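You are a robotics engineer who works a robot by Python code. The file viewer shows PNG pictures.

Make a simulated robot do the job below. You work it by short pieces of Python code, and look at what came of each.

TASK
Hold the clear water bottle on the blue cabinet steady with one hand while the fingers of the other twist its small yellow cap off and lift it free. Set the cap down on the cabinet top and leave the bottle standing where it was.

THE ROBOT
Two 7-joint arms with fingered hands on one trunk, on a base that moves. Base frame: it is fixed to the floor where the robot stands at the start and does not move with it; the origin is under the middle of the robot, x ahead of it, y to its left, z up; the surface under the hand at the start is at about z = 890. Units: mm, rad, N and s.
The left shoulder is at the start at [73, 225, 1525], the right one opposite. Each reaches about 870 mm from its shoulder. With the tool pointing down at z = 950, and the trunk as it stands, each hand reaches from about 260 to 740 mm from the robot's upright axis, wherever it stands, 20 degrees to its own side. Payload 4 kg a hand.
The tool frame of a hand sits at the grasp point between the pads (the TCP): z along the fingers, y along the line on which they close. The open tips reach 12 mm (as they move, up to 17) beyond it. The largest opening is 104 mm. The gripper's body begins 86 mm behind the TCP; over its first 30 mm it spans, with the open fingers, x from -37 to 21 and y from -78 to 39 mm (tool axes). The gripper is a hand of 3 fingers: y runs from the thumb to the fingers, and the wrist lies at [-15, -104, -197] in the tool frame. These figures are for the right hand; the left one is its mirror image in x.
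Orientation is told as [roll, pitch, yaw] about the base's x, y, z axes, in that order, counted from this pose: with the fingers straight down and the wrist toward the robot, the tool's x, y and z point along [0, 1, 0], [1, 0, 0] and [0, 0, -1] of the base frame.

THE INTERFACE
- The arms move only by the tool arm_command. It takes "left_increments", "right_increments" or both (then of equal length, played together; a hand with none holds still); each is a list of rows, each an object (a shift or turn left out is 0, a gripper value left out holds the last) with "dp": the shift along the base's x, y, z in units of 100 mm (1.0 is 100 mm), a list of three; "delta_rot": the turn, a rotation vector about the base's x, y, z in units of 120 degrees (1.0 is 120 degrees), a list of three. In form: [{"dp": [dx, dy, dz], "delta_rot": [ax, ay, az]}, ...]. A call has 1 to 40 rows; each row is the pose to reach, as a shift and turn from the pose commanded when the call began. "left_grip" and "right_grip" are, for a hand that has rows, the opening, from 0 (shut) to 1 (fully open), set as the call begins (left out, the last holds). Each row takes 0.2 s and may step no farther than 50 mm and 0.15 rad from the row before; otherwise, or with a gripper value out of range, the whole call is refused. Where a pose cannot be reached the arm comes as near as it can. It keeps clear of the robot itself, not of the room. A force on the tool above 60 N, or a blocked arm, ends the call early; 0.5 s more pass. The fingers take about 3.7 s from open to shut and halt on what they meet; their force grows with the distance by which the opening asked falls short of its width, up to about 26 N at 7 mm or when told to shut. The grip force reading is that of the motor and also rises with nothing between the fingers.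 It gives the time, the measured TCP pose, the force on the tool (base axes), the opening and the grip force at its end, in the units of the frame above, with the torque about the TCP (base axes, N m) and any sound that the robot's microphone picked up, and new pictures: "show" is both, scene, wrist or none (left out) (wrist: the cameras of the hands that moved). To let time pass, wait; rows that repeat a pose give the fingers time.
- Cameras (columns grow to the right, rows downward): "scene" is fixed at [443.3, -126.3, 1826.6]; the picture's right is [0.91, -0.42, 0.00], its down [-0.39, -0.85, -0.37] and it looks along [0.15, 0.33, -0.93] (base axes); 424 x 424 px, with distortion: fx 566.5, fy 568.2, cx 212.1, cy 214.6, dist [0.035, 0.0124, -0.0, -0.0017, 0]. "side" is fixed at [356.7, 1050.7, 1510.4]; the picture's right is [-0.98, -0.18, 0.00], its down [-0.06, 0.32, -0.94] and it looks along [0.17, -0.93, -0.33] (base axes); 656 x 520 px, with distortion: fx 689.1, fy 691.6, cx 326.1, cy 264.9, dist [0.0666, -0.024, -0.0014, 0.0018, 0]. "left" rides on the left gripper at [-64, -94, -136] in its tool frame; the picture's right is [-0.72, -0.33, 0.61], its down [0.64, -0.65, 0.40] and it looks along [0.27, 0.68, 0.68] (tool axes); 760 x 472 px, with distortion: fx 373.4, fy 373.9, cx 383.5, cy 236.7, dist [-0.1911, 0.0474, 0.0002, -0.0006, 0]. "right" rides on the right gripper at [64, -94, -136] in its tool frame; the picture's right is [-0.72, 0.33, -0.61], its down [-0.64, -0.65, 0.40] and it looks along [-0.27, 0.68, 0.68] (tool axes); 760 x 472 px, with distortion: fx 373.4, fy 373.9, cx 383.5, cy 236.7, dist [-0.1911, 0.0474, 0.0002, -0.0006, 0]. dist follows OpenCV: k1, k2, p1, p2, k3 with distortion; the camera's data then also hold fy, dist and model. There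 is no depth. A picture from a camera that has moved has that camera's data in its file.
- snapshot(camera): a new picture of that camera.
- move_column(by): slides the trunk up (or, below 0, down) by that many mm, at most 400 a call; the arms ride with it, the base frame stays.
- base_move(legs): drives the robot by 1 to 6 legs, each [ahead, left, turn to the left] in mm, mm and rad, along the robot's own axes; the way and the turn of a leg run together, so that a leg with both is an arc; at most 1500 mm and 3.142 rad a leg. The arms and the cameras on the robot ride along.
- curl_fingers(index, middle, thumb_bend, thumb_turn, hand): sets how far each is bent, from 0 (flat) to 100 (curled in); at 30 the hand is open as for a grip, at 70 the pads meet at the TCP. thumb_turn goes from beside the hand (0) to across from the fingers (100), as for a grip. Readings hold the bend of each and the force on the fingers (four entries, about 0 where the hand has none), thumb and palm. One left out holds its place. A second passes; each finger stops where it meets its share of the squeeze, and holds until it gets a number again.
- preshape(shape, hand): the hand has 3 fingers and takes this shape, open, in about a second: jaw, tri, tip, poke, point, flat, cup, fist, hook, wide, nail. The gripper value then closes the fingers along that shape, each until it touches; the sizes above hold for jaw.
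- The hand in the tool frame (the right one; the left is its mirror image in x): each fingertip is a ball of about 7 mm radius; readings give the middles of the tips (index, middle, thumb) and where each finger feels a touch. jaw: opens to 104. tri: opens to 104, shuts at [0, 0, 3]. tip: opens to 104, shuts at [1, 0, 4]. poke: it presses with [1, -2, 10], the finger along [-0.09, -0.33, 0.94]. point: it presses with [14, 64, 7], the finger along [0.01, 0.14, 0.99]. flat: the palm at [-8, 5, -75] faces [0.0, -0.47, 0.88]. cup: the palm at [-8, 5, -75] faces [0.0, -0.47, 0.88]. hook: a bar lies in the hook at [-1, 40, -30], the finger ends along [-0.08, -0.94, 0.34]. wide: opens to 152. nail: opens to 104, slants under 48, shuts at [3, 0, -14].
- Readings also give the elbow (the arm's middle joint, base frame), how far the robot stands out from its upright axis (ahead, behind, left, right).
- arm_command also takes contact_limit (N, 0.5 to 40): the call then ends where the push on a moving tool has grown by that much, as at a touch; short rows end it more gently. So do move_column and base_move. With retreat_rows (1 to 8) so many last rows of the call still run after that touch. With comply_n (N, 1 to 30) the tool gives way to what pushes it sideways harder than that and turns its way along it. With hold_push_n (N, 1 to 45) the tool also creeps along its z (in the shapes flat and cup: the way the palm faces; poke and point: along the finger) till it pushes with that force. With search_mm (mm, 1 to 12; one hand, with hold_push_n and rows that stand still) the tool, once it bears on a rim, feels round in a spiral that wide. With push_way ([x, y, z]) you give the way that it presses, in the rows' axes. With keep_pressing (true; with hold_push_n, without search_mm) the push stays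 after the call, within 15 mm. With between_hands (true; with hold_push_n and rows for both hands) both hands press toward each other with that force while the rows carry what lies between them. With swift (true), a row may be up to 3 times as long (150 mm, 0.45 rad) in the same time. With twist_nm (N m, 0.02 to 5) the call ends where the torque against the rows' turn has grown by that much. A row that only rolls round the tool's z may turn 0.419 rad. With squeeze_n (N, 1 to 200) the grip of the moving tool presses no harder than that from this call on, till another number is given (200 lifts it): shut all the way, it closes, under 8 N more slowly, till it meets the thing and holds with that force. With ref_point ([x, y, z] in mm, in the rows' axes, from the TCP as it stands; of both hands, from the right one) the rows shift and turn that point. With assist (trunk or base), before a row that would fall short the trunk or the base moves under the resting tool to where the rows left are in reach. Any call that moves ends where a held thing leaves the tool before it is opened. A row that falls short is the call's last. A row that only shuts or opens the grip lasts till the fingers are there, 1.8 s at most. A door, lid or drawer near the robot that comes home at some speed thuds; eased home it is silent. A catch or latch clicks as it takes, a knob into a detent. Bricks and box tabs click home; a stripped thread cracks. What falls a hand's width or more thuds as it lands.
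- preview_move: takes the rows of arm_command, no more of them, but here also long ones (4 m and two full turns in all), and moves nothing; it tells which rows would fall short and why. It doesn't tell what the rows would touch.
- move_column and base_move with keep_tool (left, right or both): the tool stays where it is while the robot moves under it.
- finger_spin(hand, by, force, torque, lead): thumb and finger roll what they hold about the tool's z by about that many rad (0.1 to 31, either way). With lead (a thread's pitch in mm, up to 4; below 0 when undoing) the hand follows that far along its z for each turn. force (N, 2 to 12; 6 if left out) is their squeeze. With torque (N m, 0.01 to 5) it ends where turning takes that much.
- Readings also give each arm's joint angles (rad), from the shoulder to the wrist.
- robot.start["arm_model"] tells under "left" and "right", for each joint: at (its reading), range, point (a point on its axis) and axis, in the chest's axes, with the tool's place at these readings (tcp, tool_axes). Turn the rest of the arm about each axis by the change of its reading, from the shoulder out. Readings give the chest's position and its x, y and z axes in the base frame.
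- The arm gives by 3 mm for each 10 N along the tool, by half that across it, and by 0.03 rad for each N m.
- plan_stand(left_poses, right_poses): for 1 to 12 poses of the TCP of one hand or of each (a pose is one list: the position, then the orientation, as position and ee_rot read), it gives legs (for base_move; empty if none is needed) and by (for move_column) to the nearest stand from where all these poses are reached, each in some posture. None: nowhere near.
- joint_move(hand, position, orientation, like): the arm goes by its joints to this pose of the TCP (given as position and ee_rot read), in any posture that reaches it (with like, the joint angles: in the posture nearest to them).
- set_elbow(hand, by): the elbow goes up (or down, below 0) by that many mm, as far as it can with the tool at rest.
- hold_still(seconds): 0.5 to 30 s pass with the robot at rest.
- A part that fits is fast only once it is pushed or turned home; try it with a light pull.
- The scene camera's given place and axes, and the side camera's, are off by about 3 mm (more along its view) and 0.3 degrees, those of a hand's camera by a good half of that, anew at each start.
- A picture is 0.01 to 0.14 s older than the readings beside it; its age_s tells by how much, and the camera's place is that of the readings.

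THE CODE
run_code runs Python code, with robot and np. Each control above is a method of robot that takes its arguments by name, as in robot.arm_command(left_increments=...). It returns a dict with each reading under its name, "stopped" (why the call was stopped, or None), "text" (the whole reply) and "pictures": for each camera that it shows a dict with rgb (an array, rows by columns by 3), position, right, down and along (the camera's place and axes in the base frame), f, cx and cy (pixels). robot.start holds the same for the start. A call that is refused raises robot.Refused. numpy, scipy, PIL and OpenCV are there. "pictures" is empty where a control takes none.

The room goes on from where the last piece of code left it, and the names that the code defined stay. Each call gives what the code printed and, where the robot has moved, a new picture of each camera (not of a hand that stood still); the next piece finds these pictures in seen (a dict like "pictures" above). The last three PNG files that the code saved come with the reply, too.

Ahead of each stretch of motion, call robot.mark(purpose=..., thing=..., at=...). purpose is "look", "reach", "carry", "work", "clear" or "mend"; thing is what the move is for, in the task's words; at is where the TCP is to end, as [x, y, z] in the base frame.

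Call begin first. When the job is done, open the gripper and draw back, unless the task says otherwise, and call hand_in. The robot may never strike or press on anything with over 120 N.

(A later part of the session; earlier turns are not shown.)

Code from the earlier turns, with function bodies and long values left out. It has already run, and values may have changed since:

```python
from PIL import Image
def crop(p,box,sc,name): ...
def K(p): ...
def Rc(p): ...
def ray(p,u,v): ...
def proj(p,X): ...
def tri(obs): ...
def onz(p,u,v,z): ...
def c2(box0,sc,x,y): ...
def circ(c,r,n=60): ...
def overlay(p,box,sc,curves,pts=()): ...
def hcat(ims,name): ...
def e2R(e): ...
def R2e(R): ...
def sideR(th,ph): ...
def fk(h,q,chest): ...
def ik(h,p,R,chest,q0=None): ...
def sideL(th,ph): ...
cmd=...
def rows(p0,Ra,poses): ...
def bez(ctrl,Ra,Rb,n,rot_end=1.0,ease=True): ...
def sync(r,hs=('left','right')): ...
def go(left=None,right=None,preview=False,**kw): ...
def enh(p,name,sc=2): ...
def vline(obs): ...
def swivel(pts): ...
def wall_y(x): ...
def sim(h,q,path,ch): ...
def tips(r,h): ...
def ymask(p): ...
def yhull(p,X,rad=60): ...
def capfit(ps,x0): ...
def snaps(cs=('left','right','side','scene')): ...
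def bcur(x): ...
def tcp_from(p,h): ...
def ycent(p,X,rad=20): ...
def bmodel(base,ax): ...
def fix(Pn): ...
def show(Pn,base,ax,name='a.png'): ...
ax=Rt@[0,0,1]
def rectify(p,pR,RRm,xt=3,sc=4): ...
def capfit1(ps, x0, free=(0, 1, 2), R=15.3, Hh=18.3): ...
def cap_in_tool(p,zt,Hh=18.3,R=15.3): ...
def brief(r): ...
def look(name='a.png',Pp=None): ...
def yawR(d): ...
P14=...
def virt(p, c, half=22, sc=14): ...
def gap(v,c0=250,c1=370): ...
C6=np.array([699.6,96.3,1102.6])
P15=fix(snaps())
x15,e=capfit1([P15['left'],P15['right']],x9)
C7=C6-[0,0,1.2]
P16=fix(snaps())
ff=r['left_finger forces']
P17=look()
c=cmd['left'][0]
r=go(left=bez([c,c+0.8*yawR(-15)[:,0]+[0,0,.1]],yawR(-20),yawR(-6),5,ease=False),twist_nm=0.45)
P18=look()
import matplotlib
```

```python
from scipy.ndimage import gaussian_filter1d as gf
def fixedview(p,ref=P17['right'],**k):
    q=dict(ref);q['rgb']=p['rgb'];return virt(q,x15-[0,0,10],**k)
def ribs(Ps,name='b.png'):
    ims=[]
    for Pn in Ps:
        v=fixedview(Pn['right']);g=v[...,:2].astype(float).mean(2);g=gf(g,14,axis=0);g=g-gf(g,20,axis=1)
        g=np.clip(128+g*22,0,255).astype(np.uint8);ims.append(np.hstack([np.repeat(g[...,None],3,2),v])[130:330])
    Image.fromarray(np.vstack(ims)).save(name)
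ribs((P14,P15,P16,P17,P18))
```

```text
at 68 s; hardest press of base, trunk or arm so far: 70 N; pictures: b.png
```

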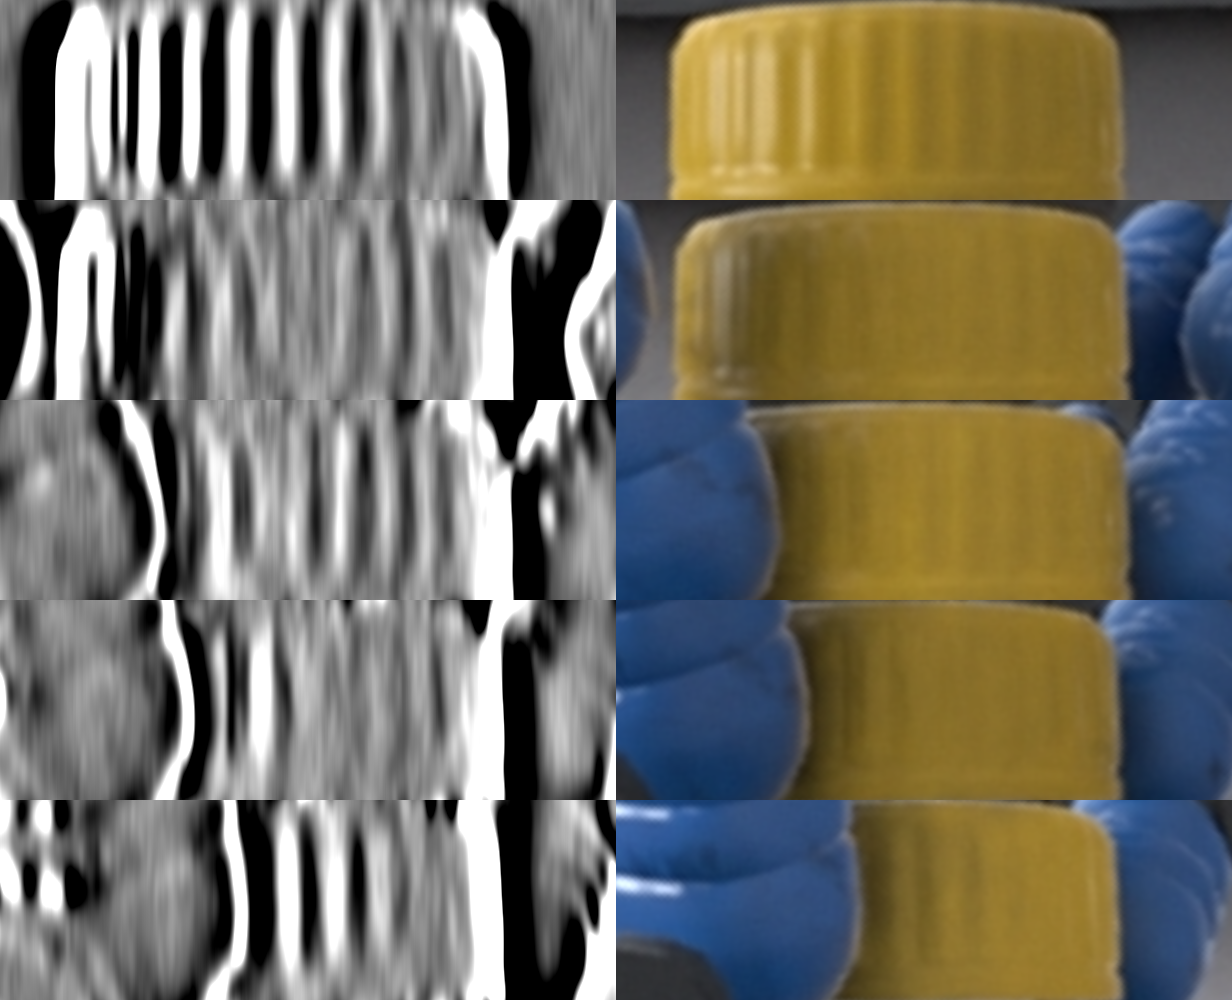

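```python
yaw=-6;last=-0.49;Ps=[P18]
for k in range(3):
    c=cmd['left'][0]
    r=go(left=bez([c,c],yawR(yaw),yawR(yaw+9),3,ease=False),twist_nm=0.4);yaw+=9
    Pn=fix(snaps());Ps.append(Pn);ct=cap_in_tool(Pn['left'],-4)[0]
    print(yaw,r['stopped'],r['left_moment'],r['left_ft_force'],r['left_finger forces'],r['left_fingertips'],ct,r['right_moment'],[l for l in r['text'].split('\n') if 'sound' in l or 'heard' in l])
    tq=r['left_moment'][2]
    if r['stopped'] or tq>last-0.07 or abs(ct[0])>4.5: break
    last=tq
ribs(Ps);P19=look()
```

```text
3 None [-0.01, -0.06, 0.05] [1.4, 3.0, 2.1] [12.9, 14.0, 0.0, 0.1, 23.1, 0.0] [[-6.7, 18.9, 3.5], [10.0, 13.3, 2.1], [-13.9, -19.1, 2.9]] [-4.61 -0.53] [-0.05, 0.17, 0.01] []
at 69 s; hardest press of base, trunk or arm so far: 70 N; pictures: scene, right, left, side, b.png, a.png
```

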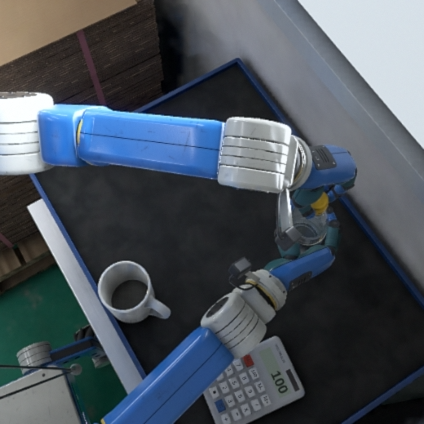

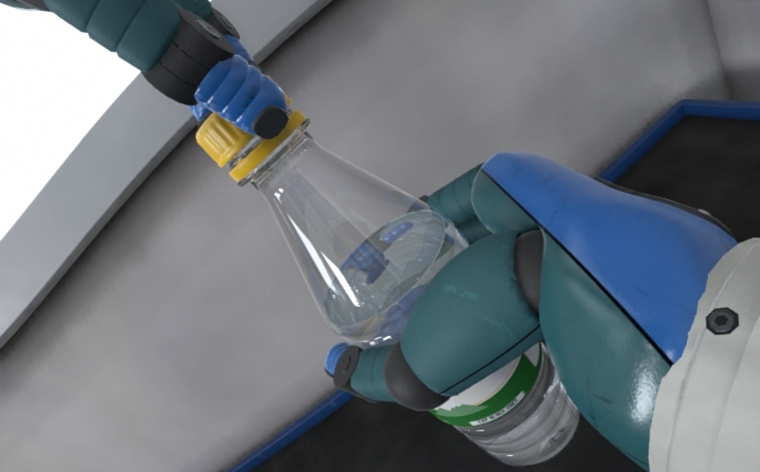

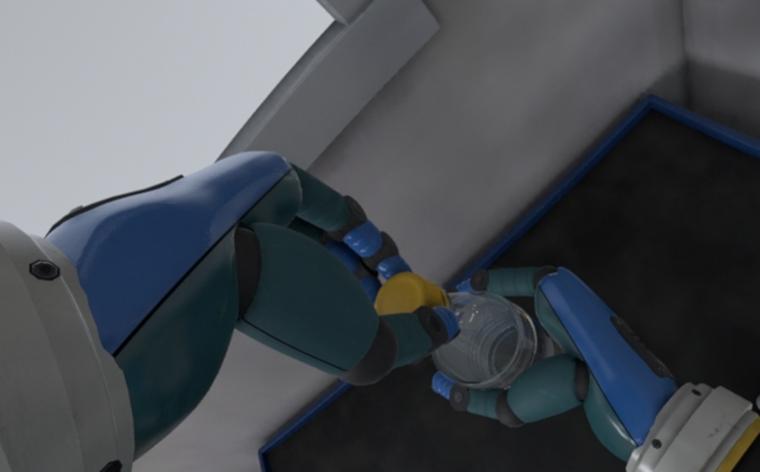

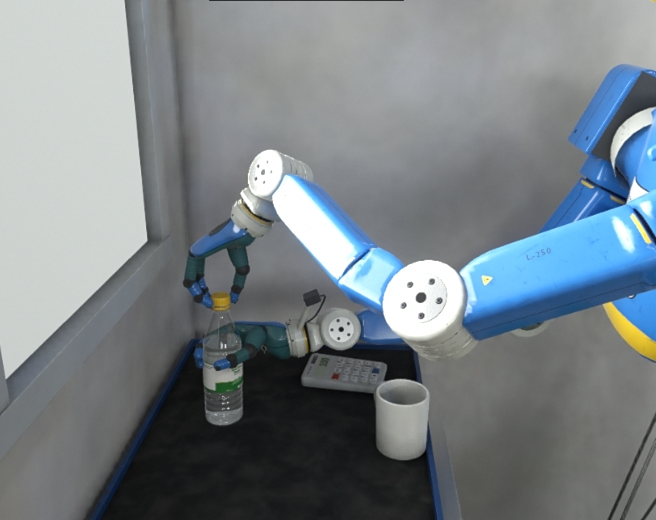

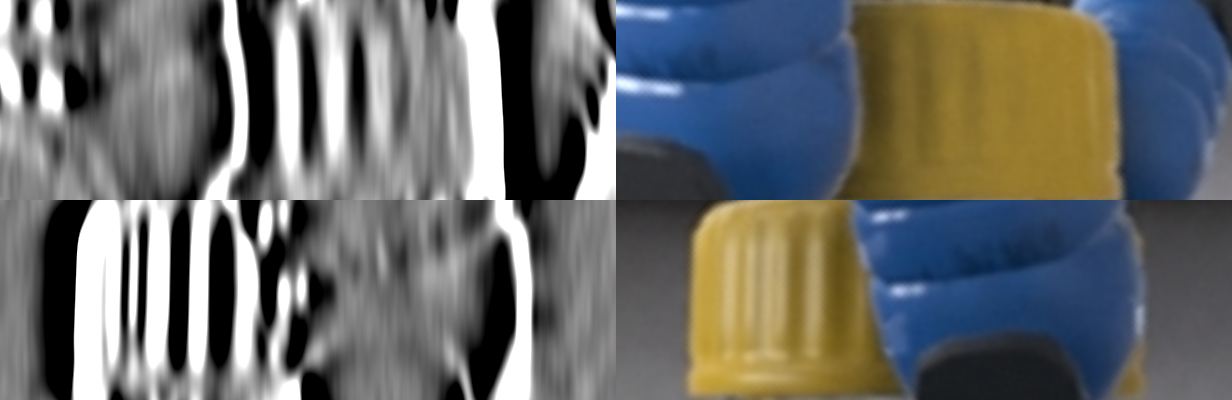

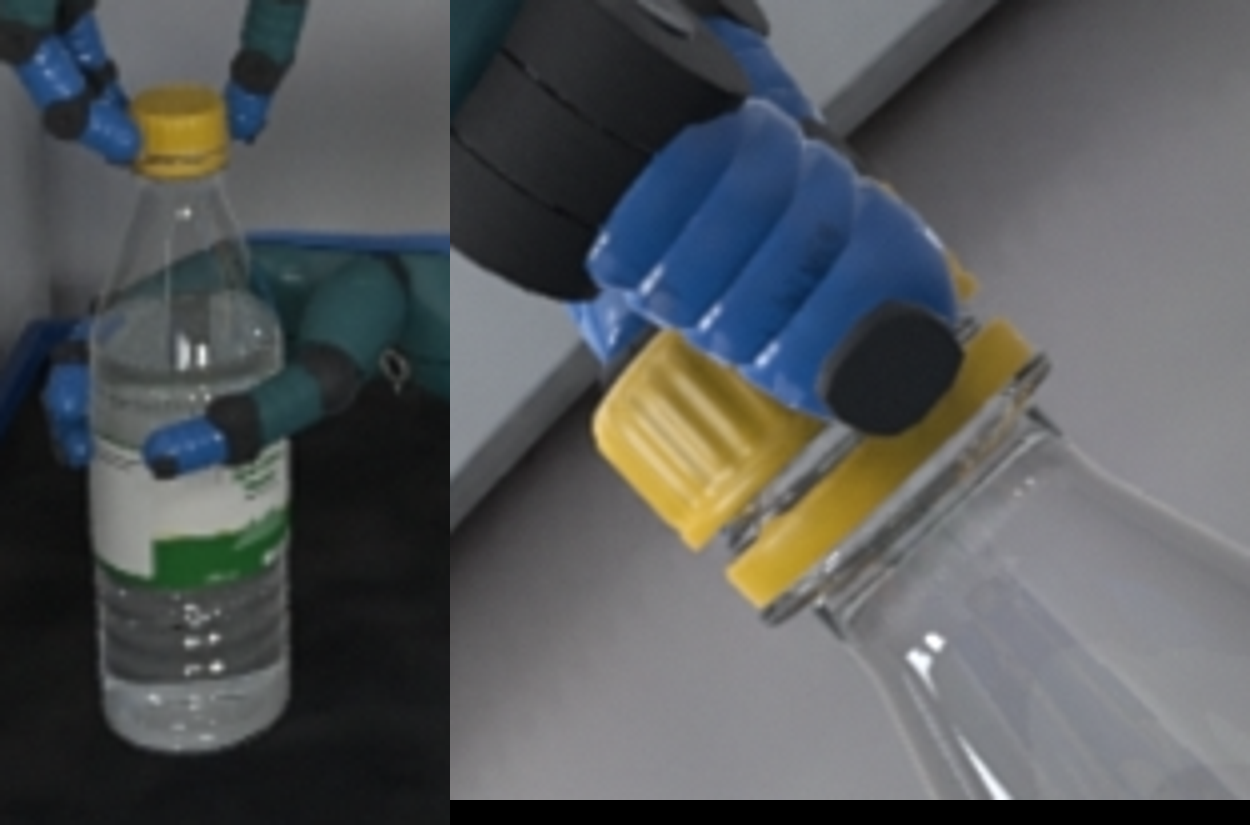

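```python
c=cmd['left'][0];H3=np.array([C7[0],C7[1],1128.])
robot.mark(purpose='reach',thing='small yellow cap',at=[float(v) for v in H3])
pl=[(c,yawR(yaw))]*4+bez([c,H3],yawR(yaw),yawR(-15),5)
r=go(left=pl,left_grip=0.8);brief(r)
r=robot.preshape(shape='tip',hand='left');brief(r)
P20=fix(snaps());x20,e=capfit1([P20['left'],P20['right']],x15,Hh=18.8);print(x20,e,tcp_from(P20['left'],'left')[0],cmd['left'][0])
print(gap(virt(P20['right'],x20-[0,0,10])))
show(P20,np.r_[x20[:2],x20[2]-214],[0,0,1])
```

```text
stopped None
t 72.6
left_position [698.1, 95.4, 1128.1]
left_ee_rot [0.002, -0.004, -0.266]
left_ft_force [0.5, 0.1, 0.2]
left_moment [-0.02, 0.03, -0.03]
left_width 83.5
left_finger forces [0.0, 0.1, 0.1, 0.0, 0.0, 0.1]
left_fingertips [[-8.3, 47.3, 3.6], [8.2, 48.6, 3.8], [0.1, -50.4, 2.5]]
right_ft_force [1.2, 0.6, 8.2]
right_moment [-0.04, 0.23, 0.02]
right_width 35.2
right_elbow [226.2, -103.0, 1050.7]
left_elbow [366.8, 323.9, 1207.4]
stands out: [790.0, 322.0, 313.0, 289.0]
chest position: [-13.4, 89.5, 1325.5]
chest axes: [[1.0, -0.0013, -0.0017], [0.0013, 1.0, -0.0001], [0.0017, 0.0001, 1.0]]
hardest press of base, trunk or arm so far: 70 N
stops so far: 1
stopped None
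t 73.5
left_position [698.0, 95.5, 1127.9]
left_ee_rot [0.0, -0.004, -0.264]
left_ft_force [-0.3, 0.1, -0.6]
left_moment [0.04, 0.02, 0.03]
left_width 99.8
left_finger forces [0.0, 0.0, 0.1, 0.0, 0.1, 0.1]
left_fingertips [[-0.6, 54.0, 3.6], [9.1, -3.8, -41.3], [0.1, -58.9, 2.0]]
right_ft_force [0.6, 1.1, 7.6]
right_moment [-0.07, 0.24, 0.01]
right_width 35.5
right_elbow [226.2, -103.0, 1050.7]
left_elbow [366.8, 323.9, 1207.4]
stands out: [777.0, 322.0, 313.0, 289.0]
chest position: [-13.5, 89.6, 1325.5]
chest axes: [[1.0, -0.0013, -0.0016], [0.0013, 1.0, -0.0002], [0.0016, 0.0002, 1.0]]
hardest press of base, trunk or arm so far: 70 N
stops so far: 1
[ 702.34   95.16 1105.9 ] 0.6811105539267999 [ 701.23   96.73 1128.97] [ 699.6   96.3 1128. ]
(array([14.91,  2.89,  4.76]), 20)
at 74 s; hardest press of base, trunk or arm so far: 70 N; pictures: scene, left, side, a.png, b.png
```

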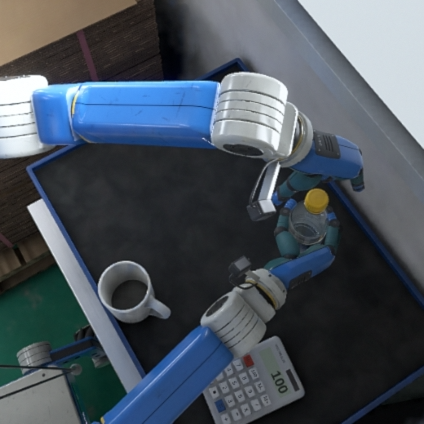

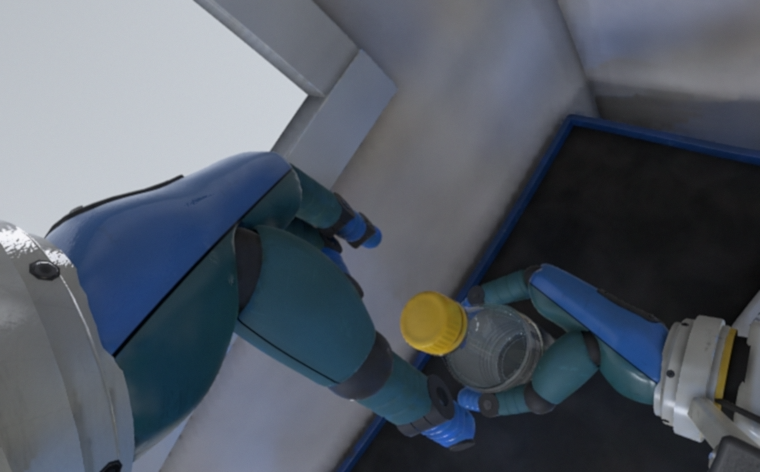

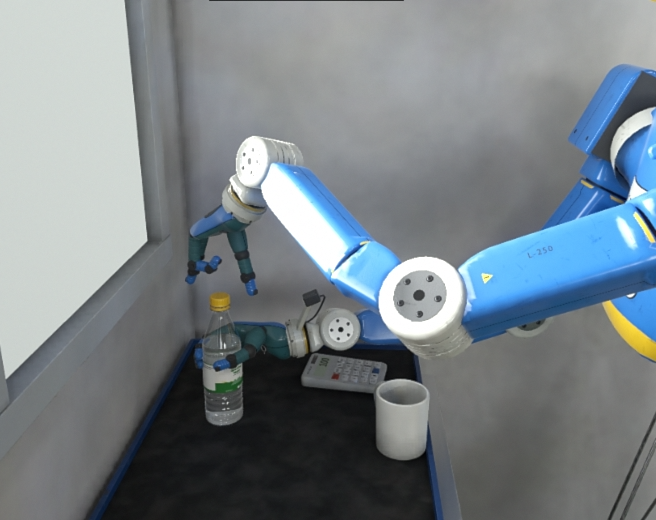

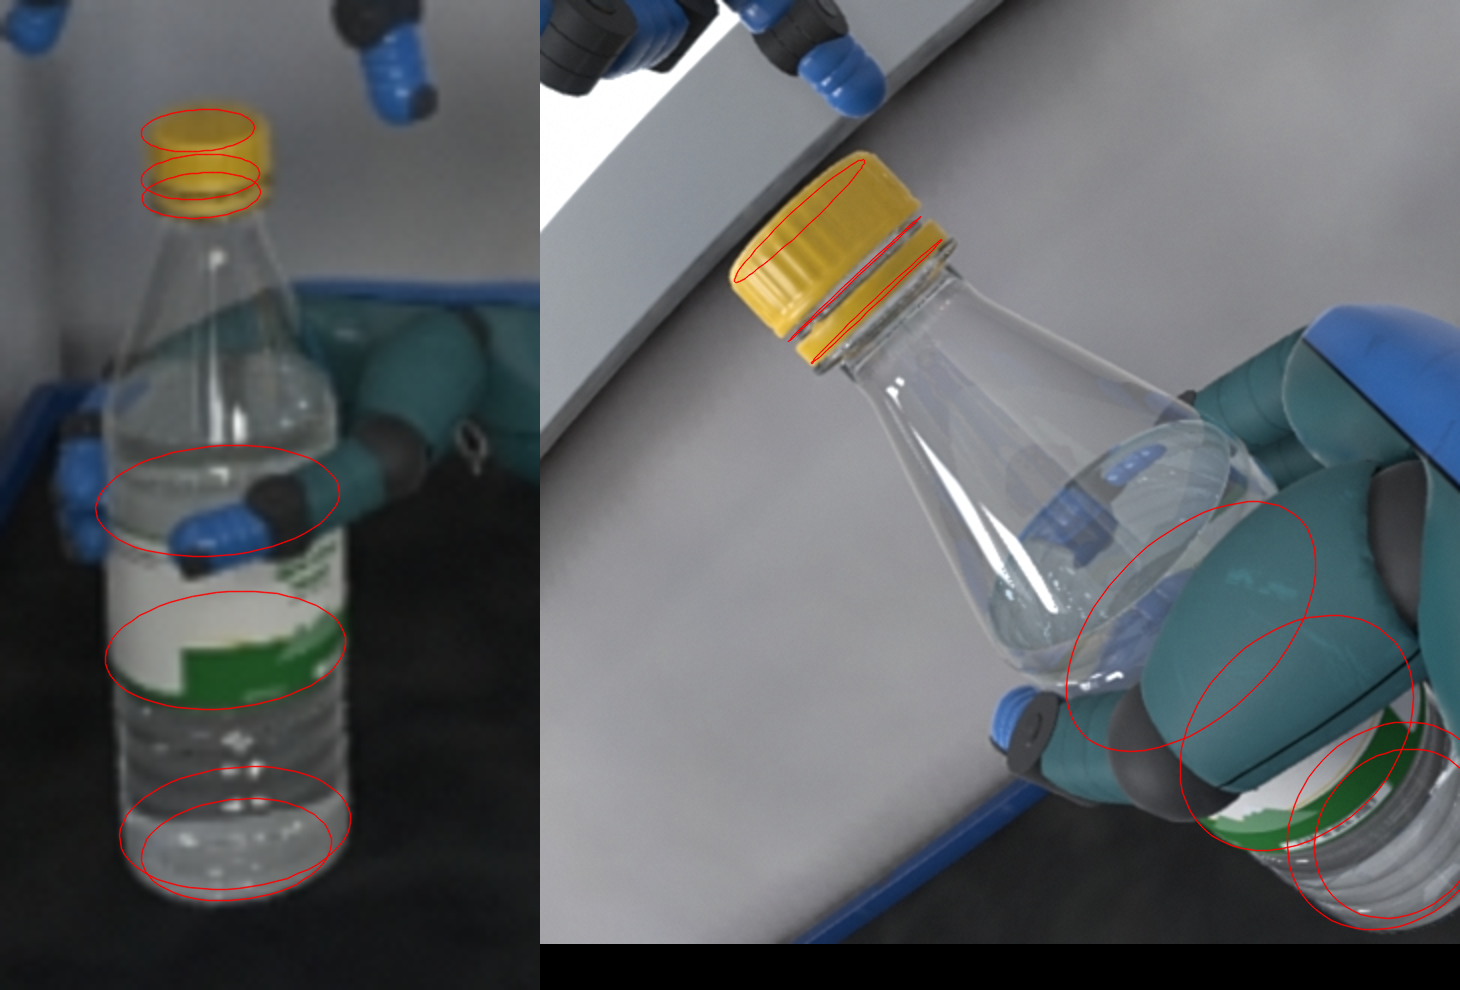

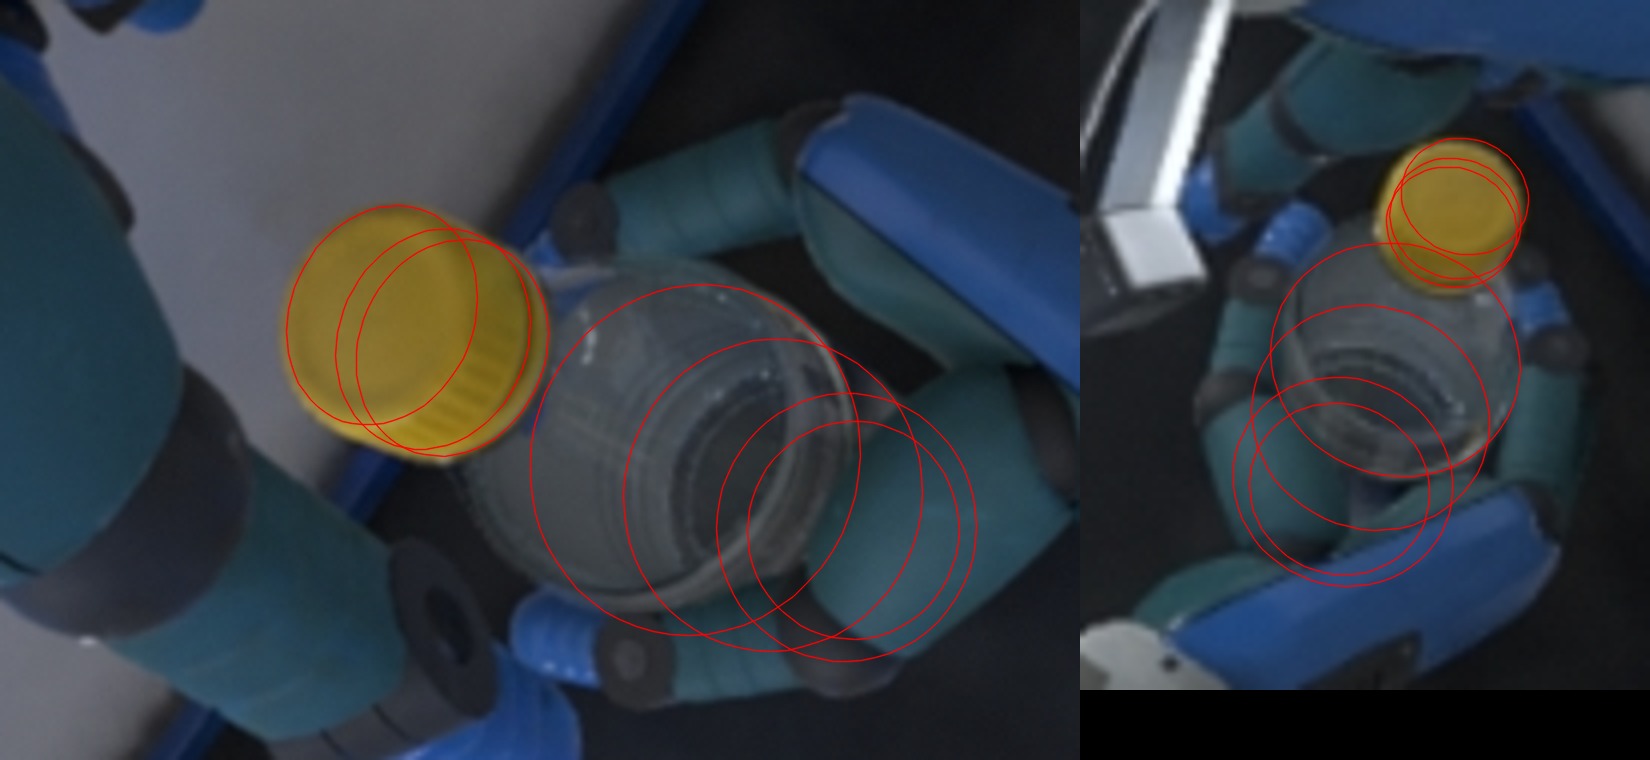

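```python
RL3=yawR(-15);C8=np.array([699.6,95.8,1102.8])
robot.mark(purpose='reach',thing='small yellow cap',at=[float(v) for v in C8])
r=go(left=bez([H3,C8],RL3,RL3,5)+[(C8,RL3)]*3,left_grip=0.4);brief(r)
P21=look();print(cap_in_tool(P21['left'],-3.2,Hh=18.9))
hcat([virt(P21['right'],x15-[0,0,10],36,9)],'b.png')
```

```text
stopped None
t 75.5
left_position [699.3, 92.8, 1103.2]
left_ee_rot [0.0, -0.004, -0.264]
left_ft_force [-0.2, -0.4, 0.2]
left_mean force [0.08, -0.05, -0.17]
left_moment [0.03, 0.0, 0.05]
left_width 42.2
left_finger forces [0.1, 0.0, 0.1, 0.0, 0.1, 0.1]
left_fingertips [[-0.1, 28.3, 4.8], [8.9, -4.5, -46.4], [0.3, -29.2, 3.1]]
right_ft_force [1.7, 0.2, 8.4]
right_mean force [1.15, 0.31, 8.24]
right_moment [-0.02, 0.28, -0.01]
right_width 35.5
right_elbow [226.2, -103.0, 1050.7]
left_elbow [359.9, 322.6, 1195.9]
stands out: [768.0, 322.0, 313.0, 289.0]
chest position: [-13.5, 89.5, 1325.5]
chest axes: [[1.0, -0.0013, -0.0016], [0.0013, 1.0, -0.0001], [0.0016, 0.0001, 1.0]]
hardest press of base, trunk or arm so far: 70 N
stops so far: 1
(array([-0.56, -0.31]), np.float64(0.372973602447523))
at 75 s; hardest press of base, trunk or arm so far: 70 N; pictures: scene, left, side, a.png, b.png
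```

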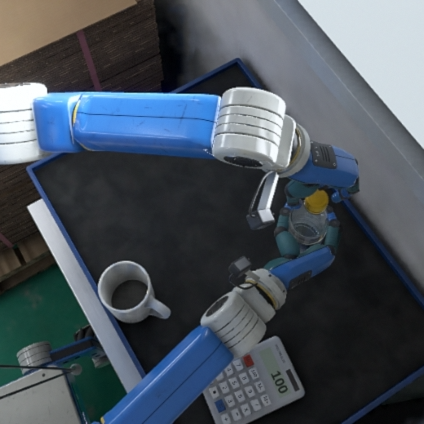

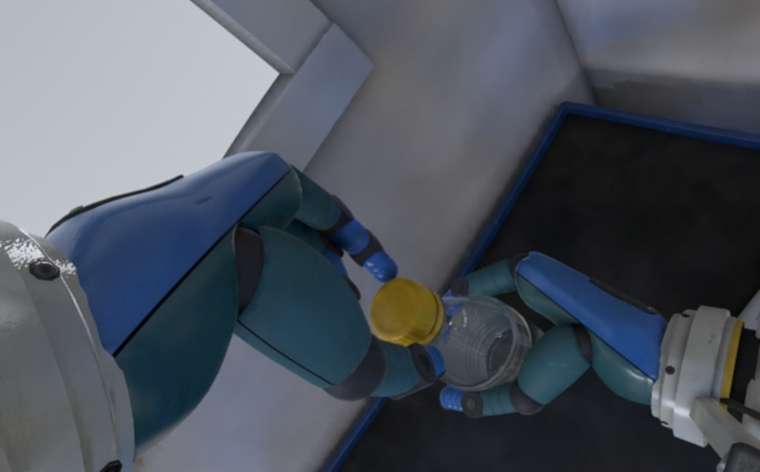

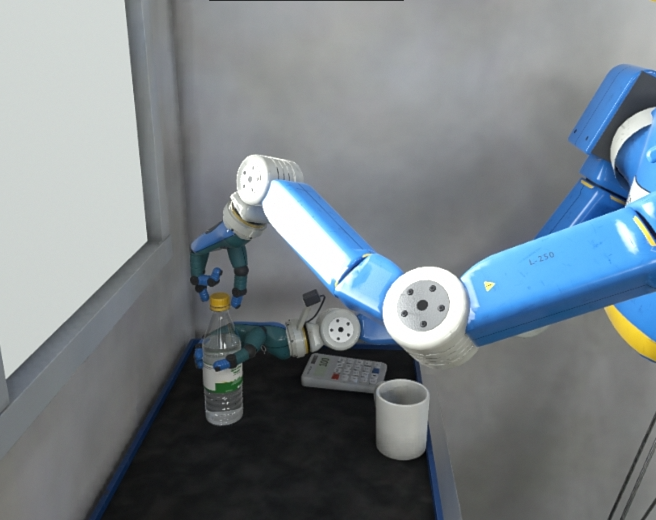

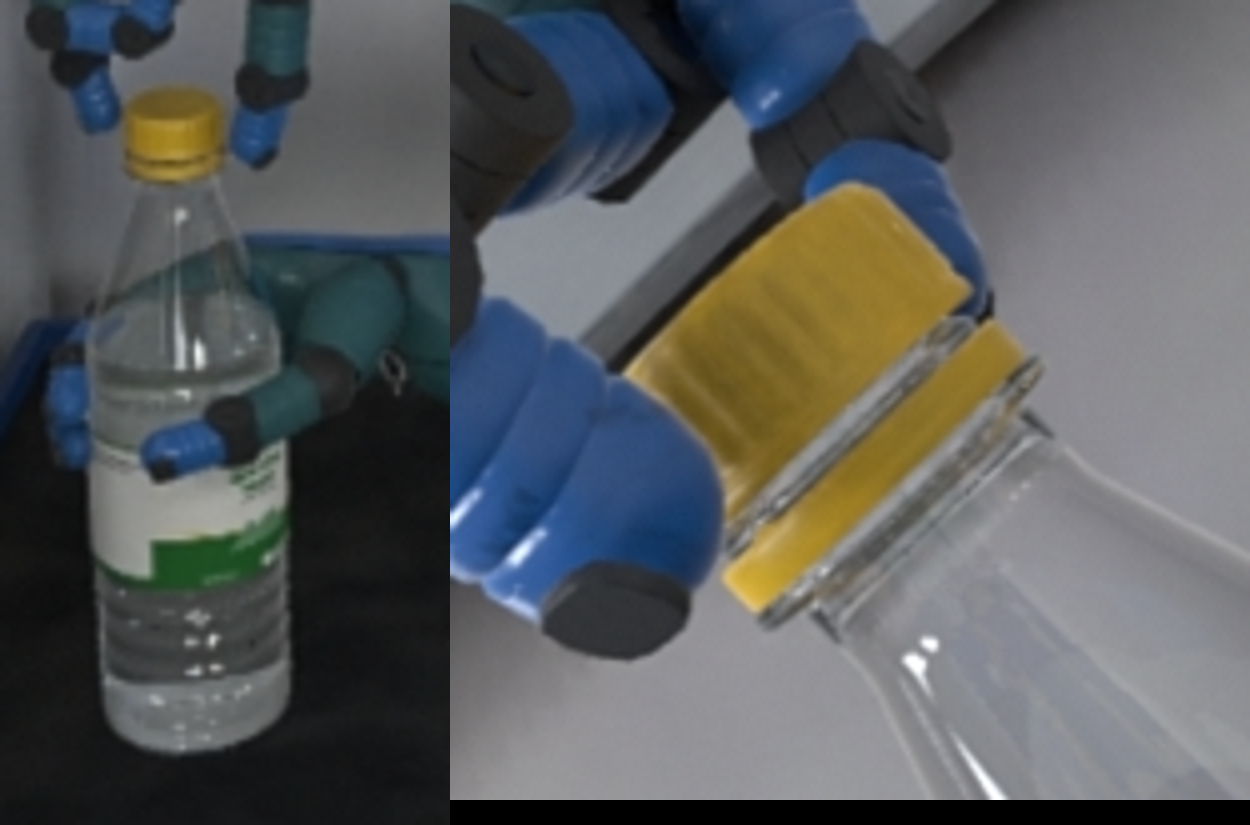

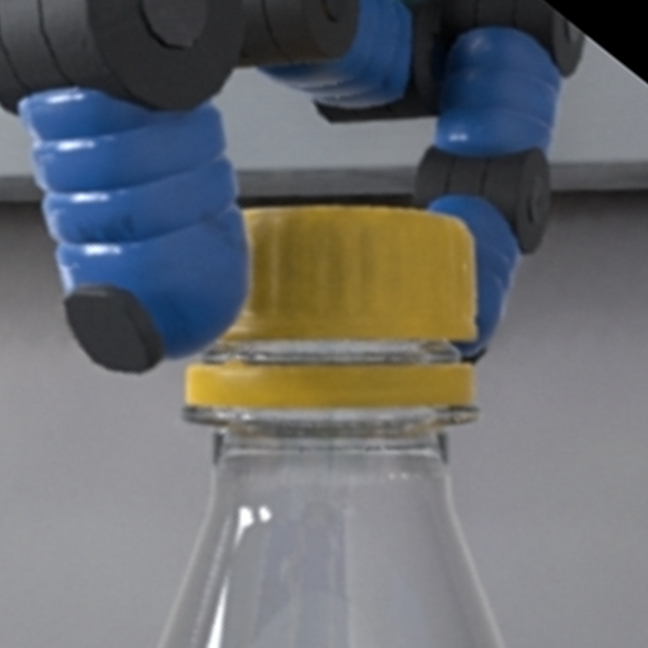

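```python
robot.mark(purpose='work',thing='small yellow cap',at=[float(v) for v in C8+[0,0,1]])
r=robot.finger_spin(hand='left',by=-2.0,force=5,lead=-3);print(r['text'])
P22=look();print(cap_in_tool(P22['left'],-3.2,Hh=19.8))
hcat([virt(Pn['right'],x15-[0,0,10],36,9) for Pn in (P21,P22)],'b.png')
print([gap(fixedview(Pn['right']),330,430) for Pn in (P21,P22)])
```

```text
t: 90.2
left_position: [701.2, 93.7, 1104.6]
left_ee_rot: [-0.007, -0.004, 0.688]
left_ft_force: [0.3, -0.6, 0.0]
left_mean force: [0.55, -0.3, 0.01]
left_moment: [0.0, 0.0, 0.0]
left_width: 39.4
left_finger_force: 0.1
left_shape: tip
left_bend: [54.0, 93.0, 54.0, 100.0]
left_finger forces: [0.0, 0.0, 0.1, 0.1, 0.1, 0.1]
left_fingertips: [[-0.6, 26.9, 3.4], [8.0, -3.9, -47.0], [0.1, -27.5, 3.1]]
left_joint angles: [1.189, 0.016, -0.473, 0.944, -0.012, -1.744, 1.269]
left_elbow: [362.0, 236.8, 1222.6]
right_position: [717.8, 118.5, 1004.8]
right_ee_rot: [1.42, 0.043, -0.524]
right_ft_force: [-0.5, 0.4, 3.4]
right_mean force: [-1.36, 1.05, 3.71]
right_moment: [0.07, 0.18, -0.01]
right_width: 35.0
right_finger_force: 22.2
right_shape: jaw
right_bend: [64.0, 63.0, 50.0, 100.0]
right_finger forces: [18.1, 6.8, 0.1, 0.0, 25.2, 0.0]
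right_fingertips: [[6.7, 16.0, 2.0], [-10.8, 17.4, 2.7], [-0.1, -26.8, 2.2]]
right_touch: [[8.4, 27.0, -23.3], [-12.1, 13.9, -1.3], [-0.4, -31.8, -27.3]]
right_joint angles: [0.463, -0.04, -0.204, 1.154, 0.459, -0.173, 1.129]
right_elbow: [224.5, -103.4, 1053.8]
trunk travel left (down, up): [-741.0, 199.0]
robot x, y, heading: [-19.6, 86.6, -0.003]
stands out: [769.0, 322.0, 304.0, 290.0]
chest position: [-13.1, 89.5, 1324.9]
chest axes: [[1.0, -0.0013, -0.0023], [0.0013, 1.0, 0.0002], [0.0023, -0.0002, 1.0]]
hardest press of base, trunk or arm so far: 70 N
stops so far: 1
fingers rolled: -2.007
strokes: 2
(array([-1.28, -0.03]), np.float64(0.6151131034158652))
[(array([14.59,  2.89,  4.56]), 17), (array([2.46, 3.98, 3.98]), 10)]
at 90 s; hardest press of base, trunk or arm so far: 70 N; pictures: scene, left, side, a.png, b.png
```

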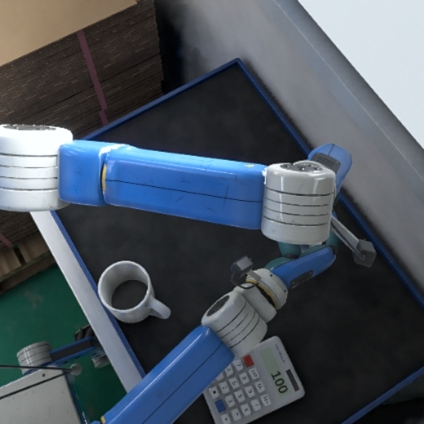

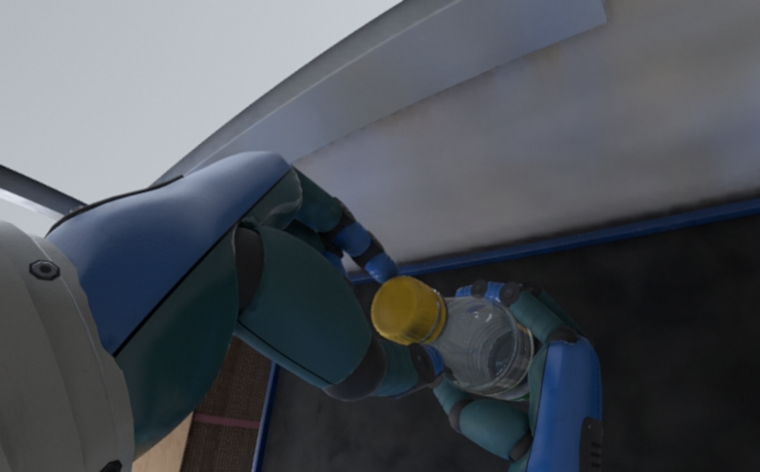

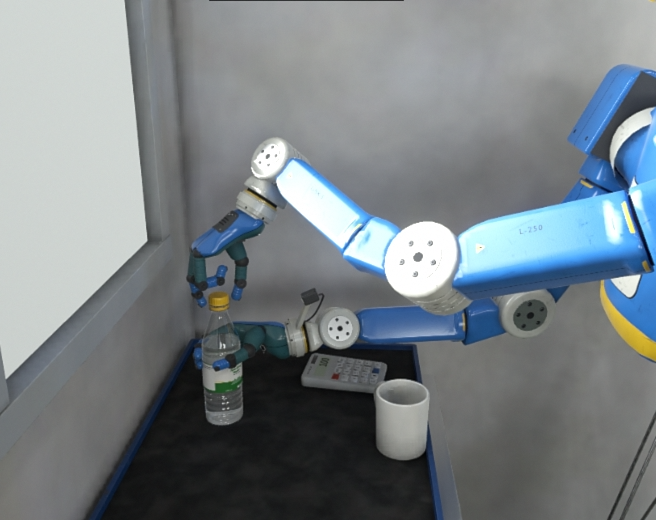

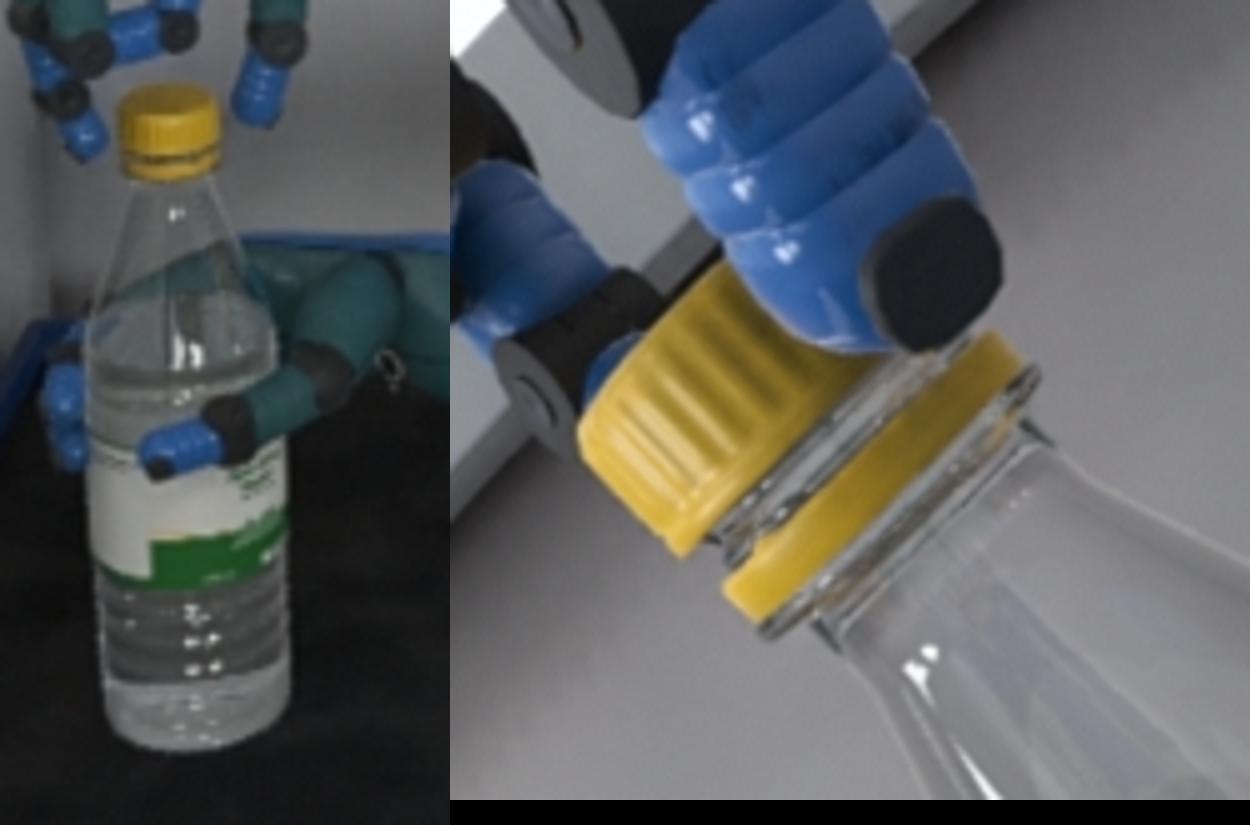

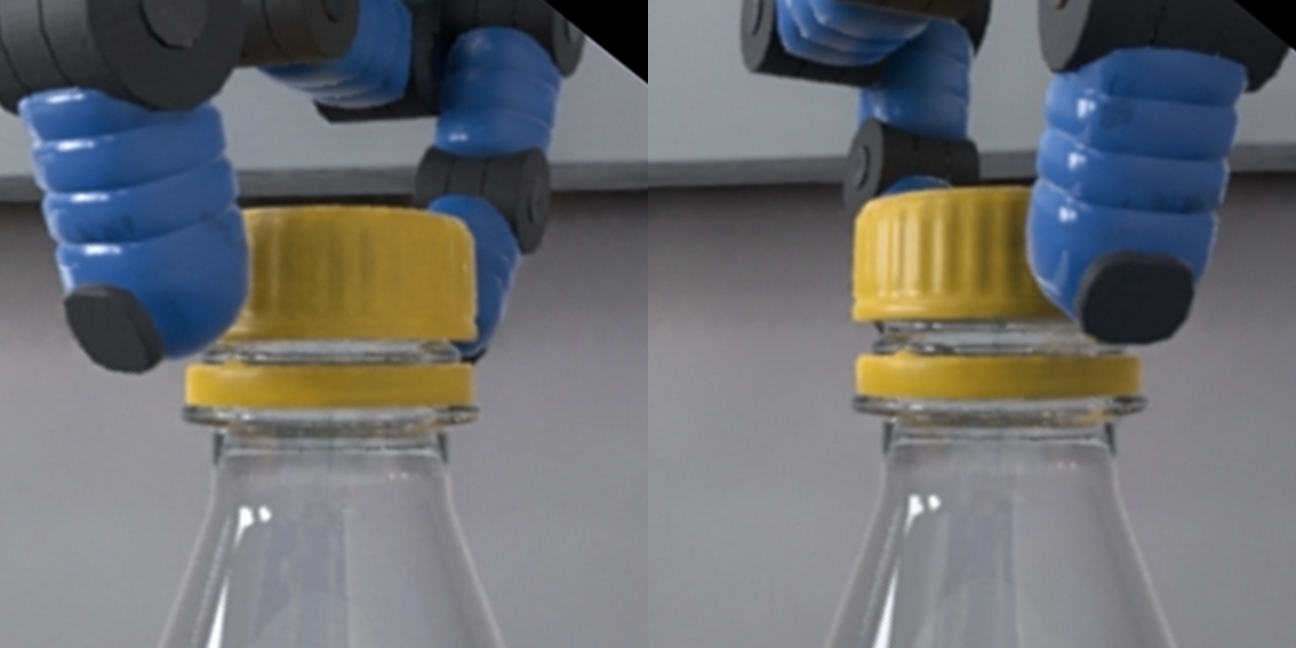

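```python
cmd['left']=(C8+[0,0,1.0],yawR(39.6))
C9=C8+[1.2,0,1.1]
robot.mark(purpose='work',thing='small yellow cap',at=[float(v) for v in C9+[0,0,3]])
r=go(left=bez([cmd['left'][0],C9],yawR(39.6),yawR(-25),11));brief(r)
Pn=snaps(('left',));ct=cap_in_tool(Pn['left'],-3.2,Hh=20)[0];print(ct)
if np.abs(ct).max()<1.8:
    r=robot.finger_spin(hand='left',by=-5.2,force=5,lead=-3.2);print(r['text'])
P23=look();print(cap_in_tool(P23['left'],-3.2,Hh=22))
hcat([virt(Pn['right'],x15-[0,0,10],36,9) for Pn in (P22,P23)],'b.png')
```

```text
stopped None
t 92.9
left_position [702.7, 94.8, 1105.2]
left_ee_rot [-0.007, -0.007, -0.434]
left_ft_force [-0.1, -0.2, -0.9]
left_moment [0.05, 0.04, -0.02]
left_width 39.5
left_finger forces [0.1, 0.1, 0.1, 0.1, 0.0, 0.0]
left_fingertips [[-0.6, 26.9, 3.4], [8.0, -3.9, -47.0], [0.1, -27.5, 3.1]]
right_ft_force [0.5, 0.5, 2.6]
right_moment [0.03, 0.16, 0.01]
right_width 35.3
right_elbow [222.4, -103.6, 1050.3]
left_elbow [361.2, 331.0, 1199.3]
stands out: [770.0, 322.0, 320.0, 290.0]
chest position: [-12.4, 89.1, 1324.4]
chest axes: [[1.0, -0.0013, -0.0024], [0.0013, 1.0, -0.0001], [0.0024, 0.0001, 1.0]]
hardest press of base, trunk or arm so far: 70 N
stops so far: 1
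[-2.23 -0.82]
(array([-1.73, -0.01]), np.float64(1.078518960026699))
at 93 s; hardest press of base, trunk or arm so far: 70 N; pictures: scene, left, side, a.png, b.png
```

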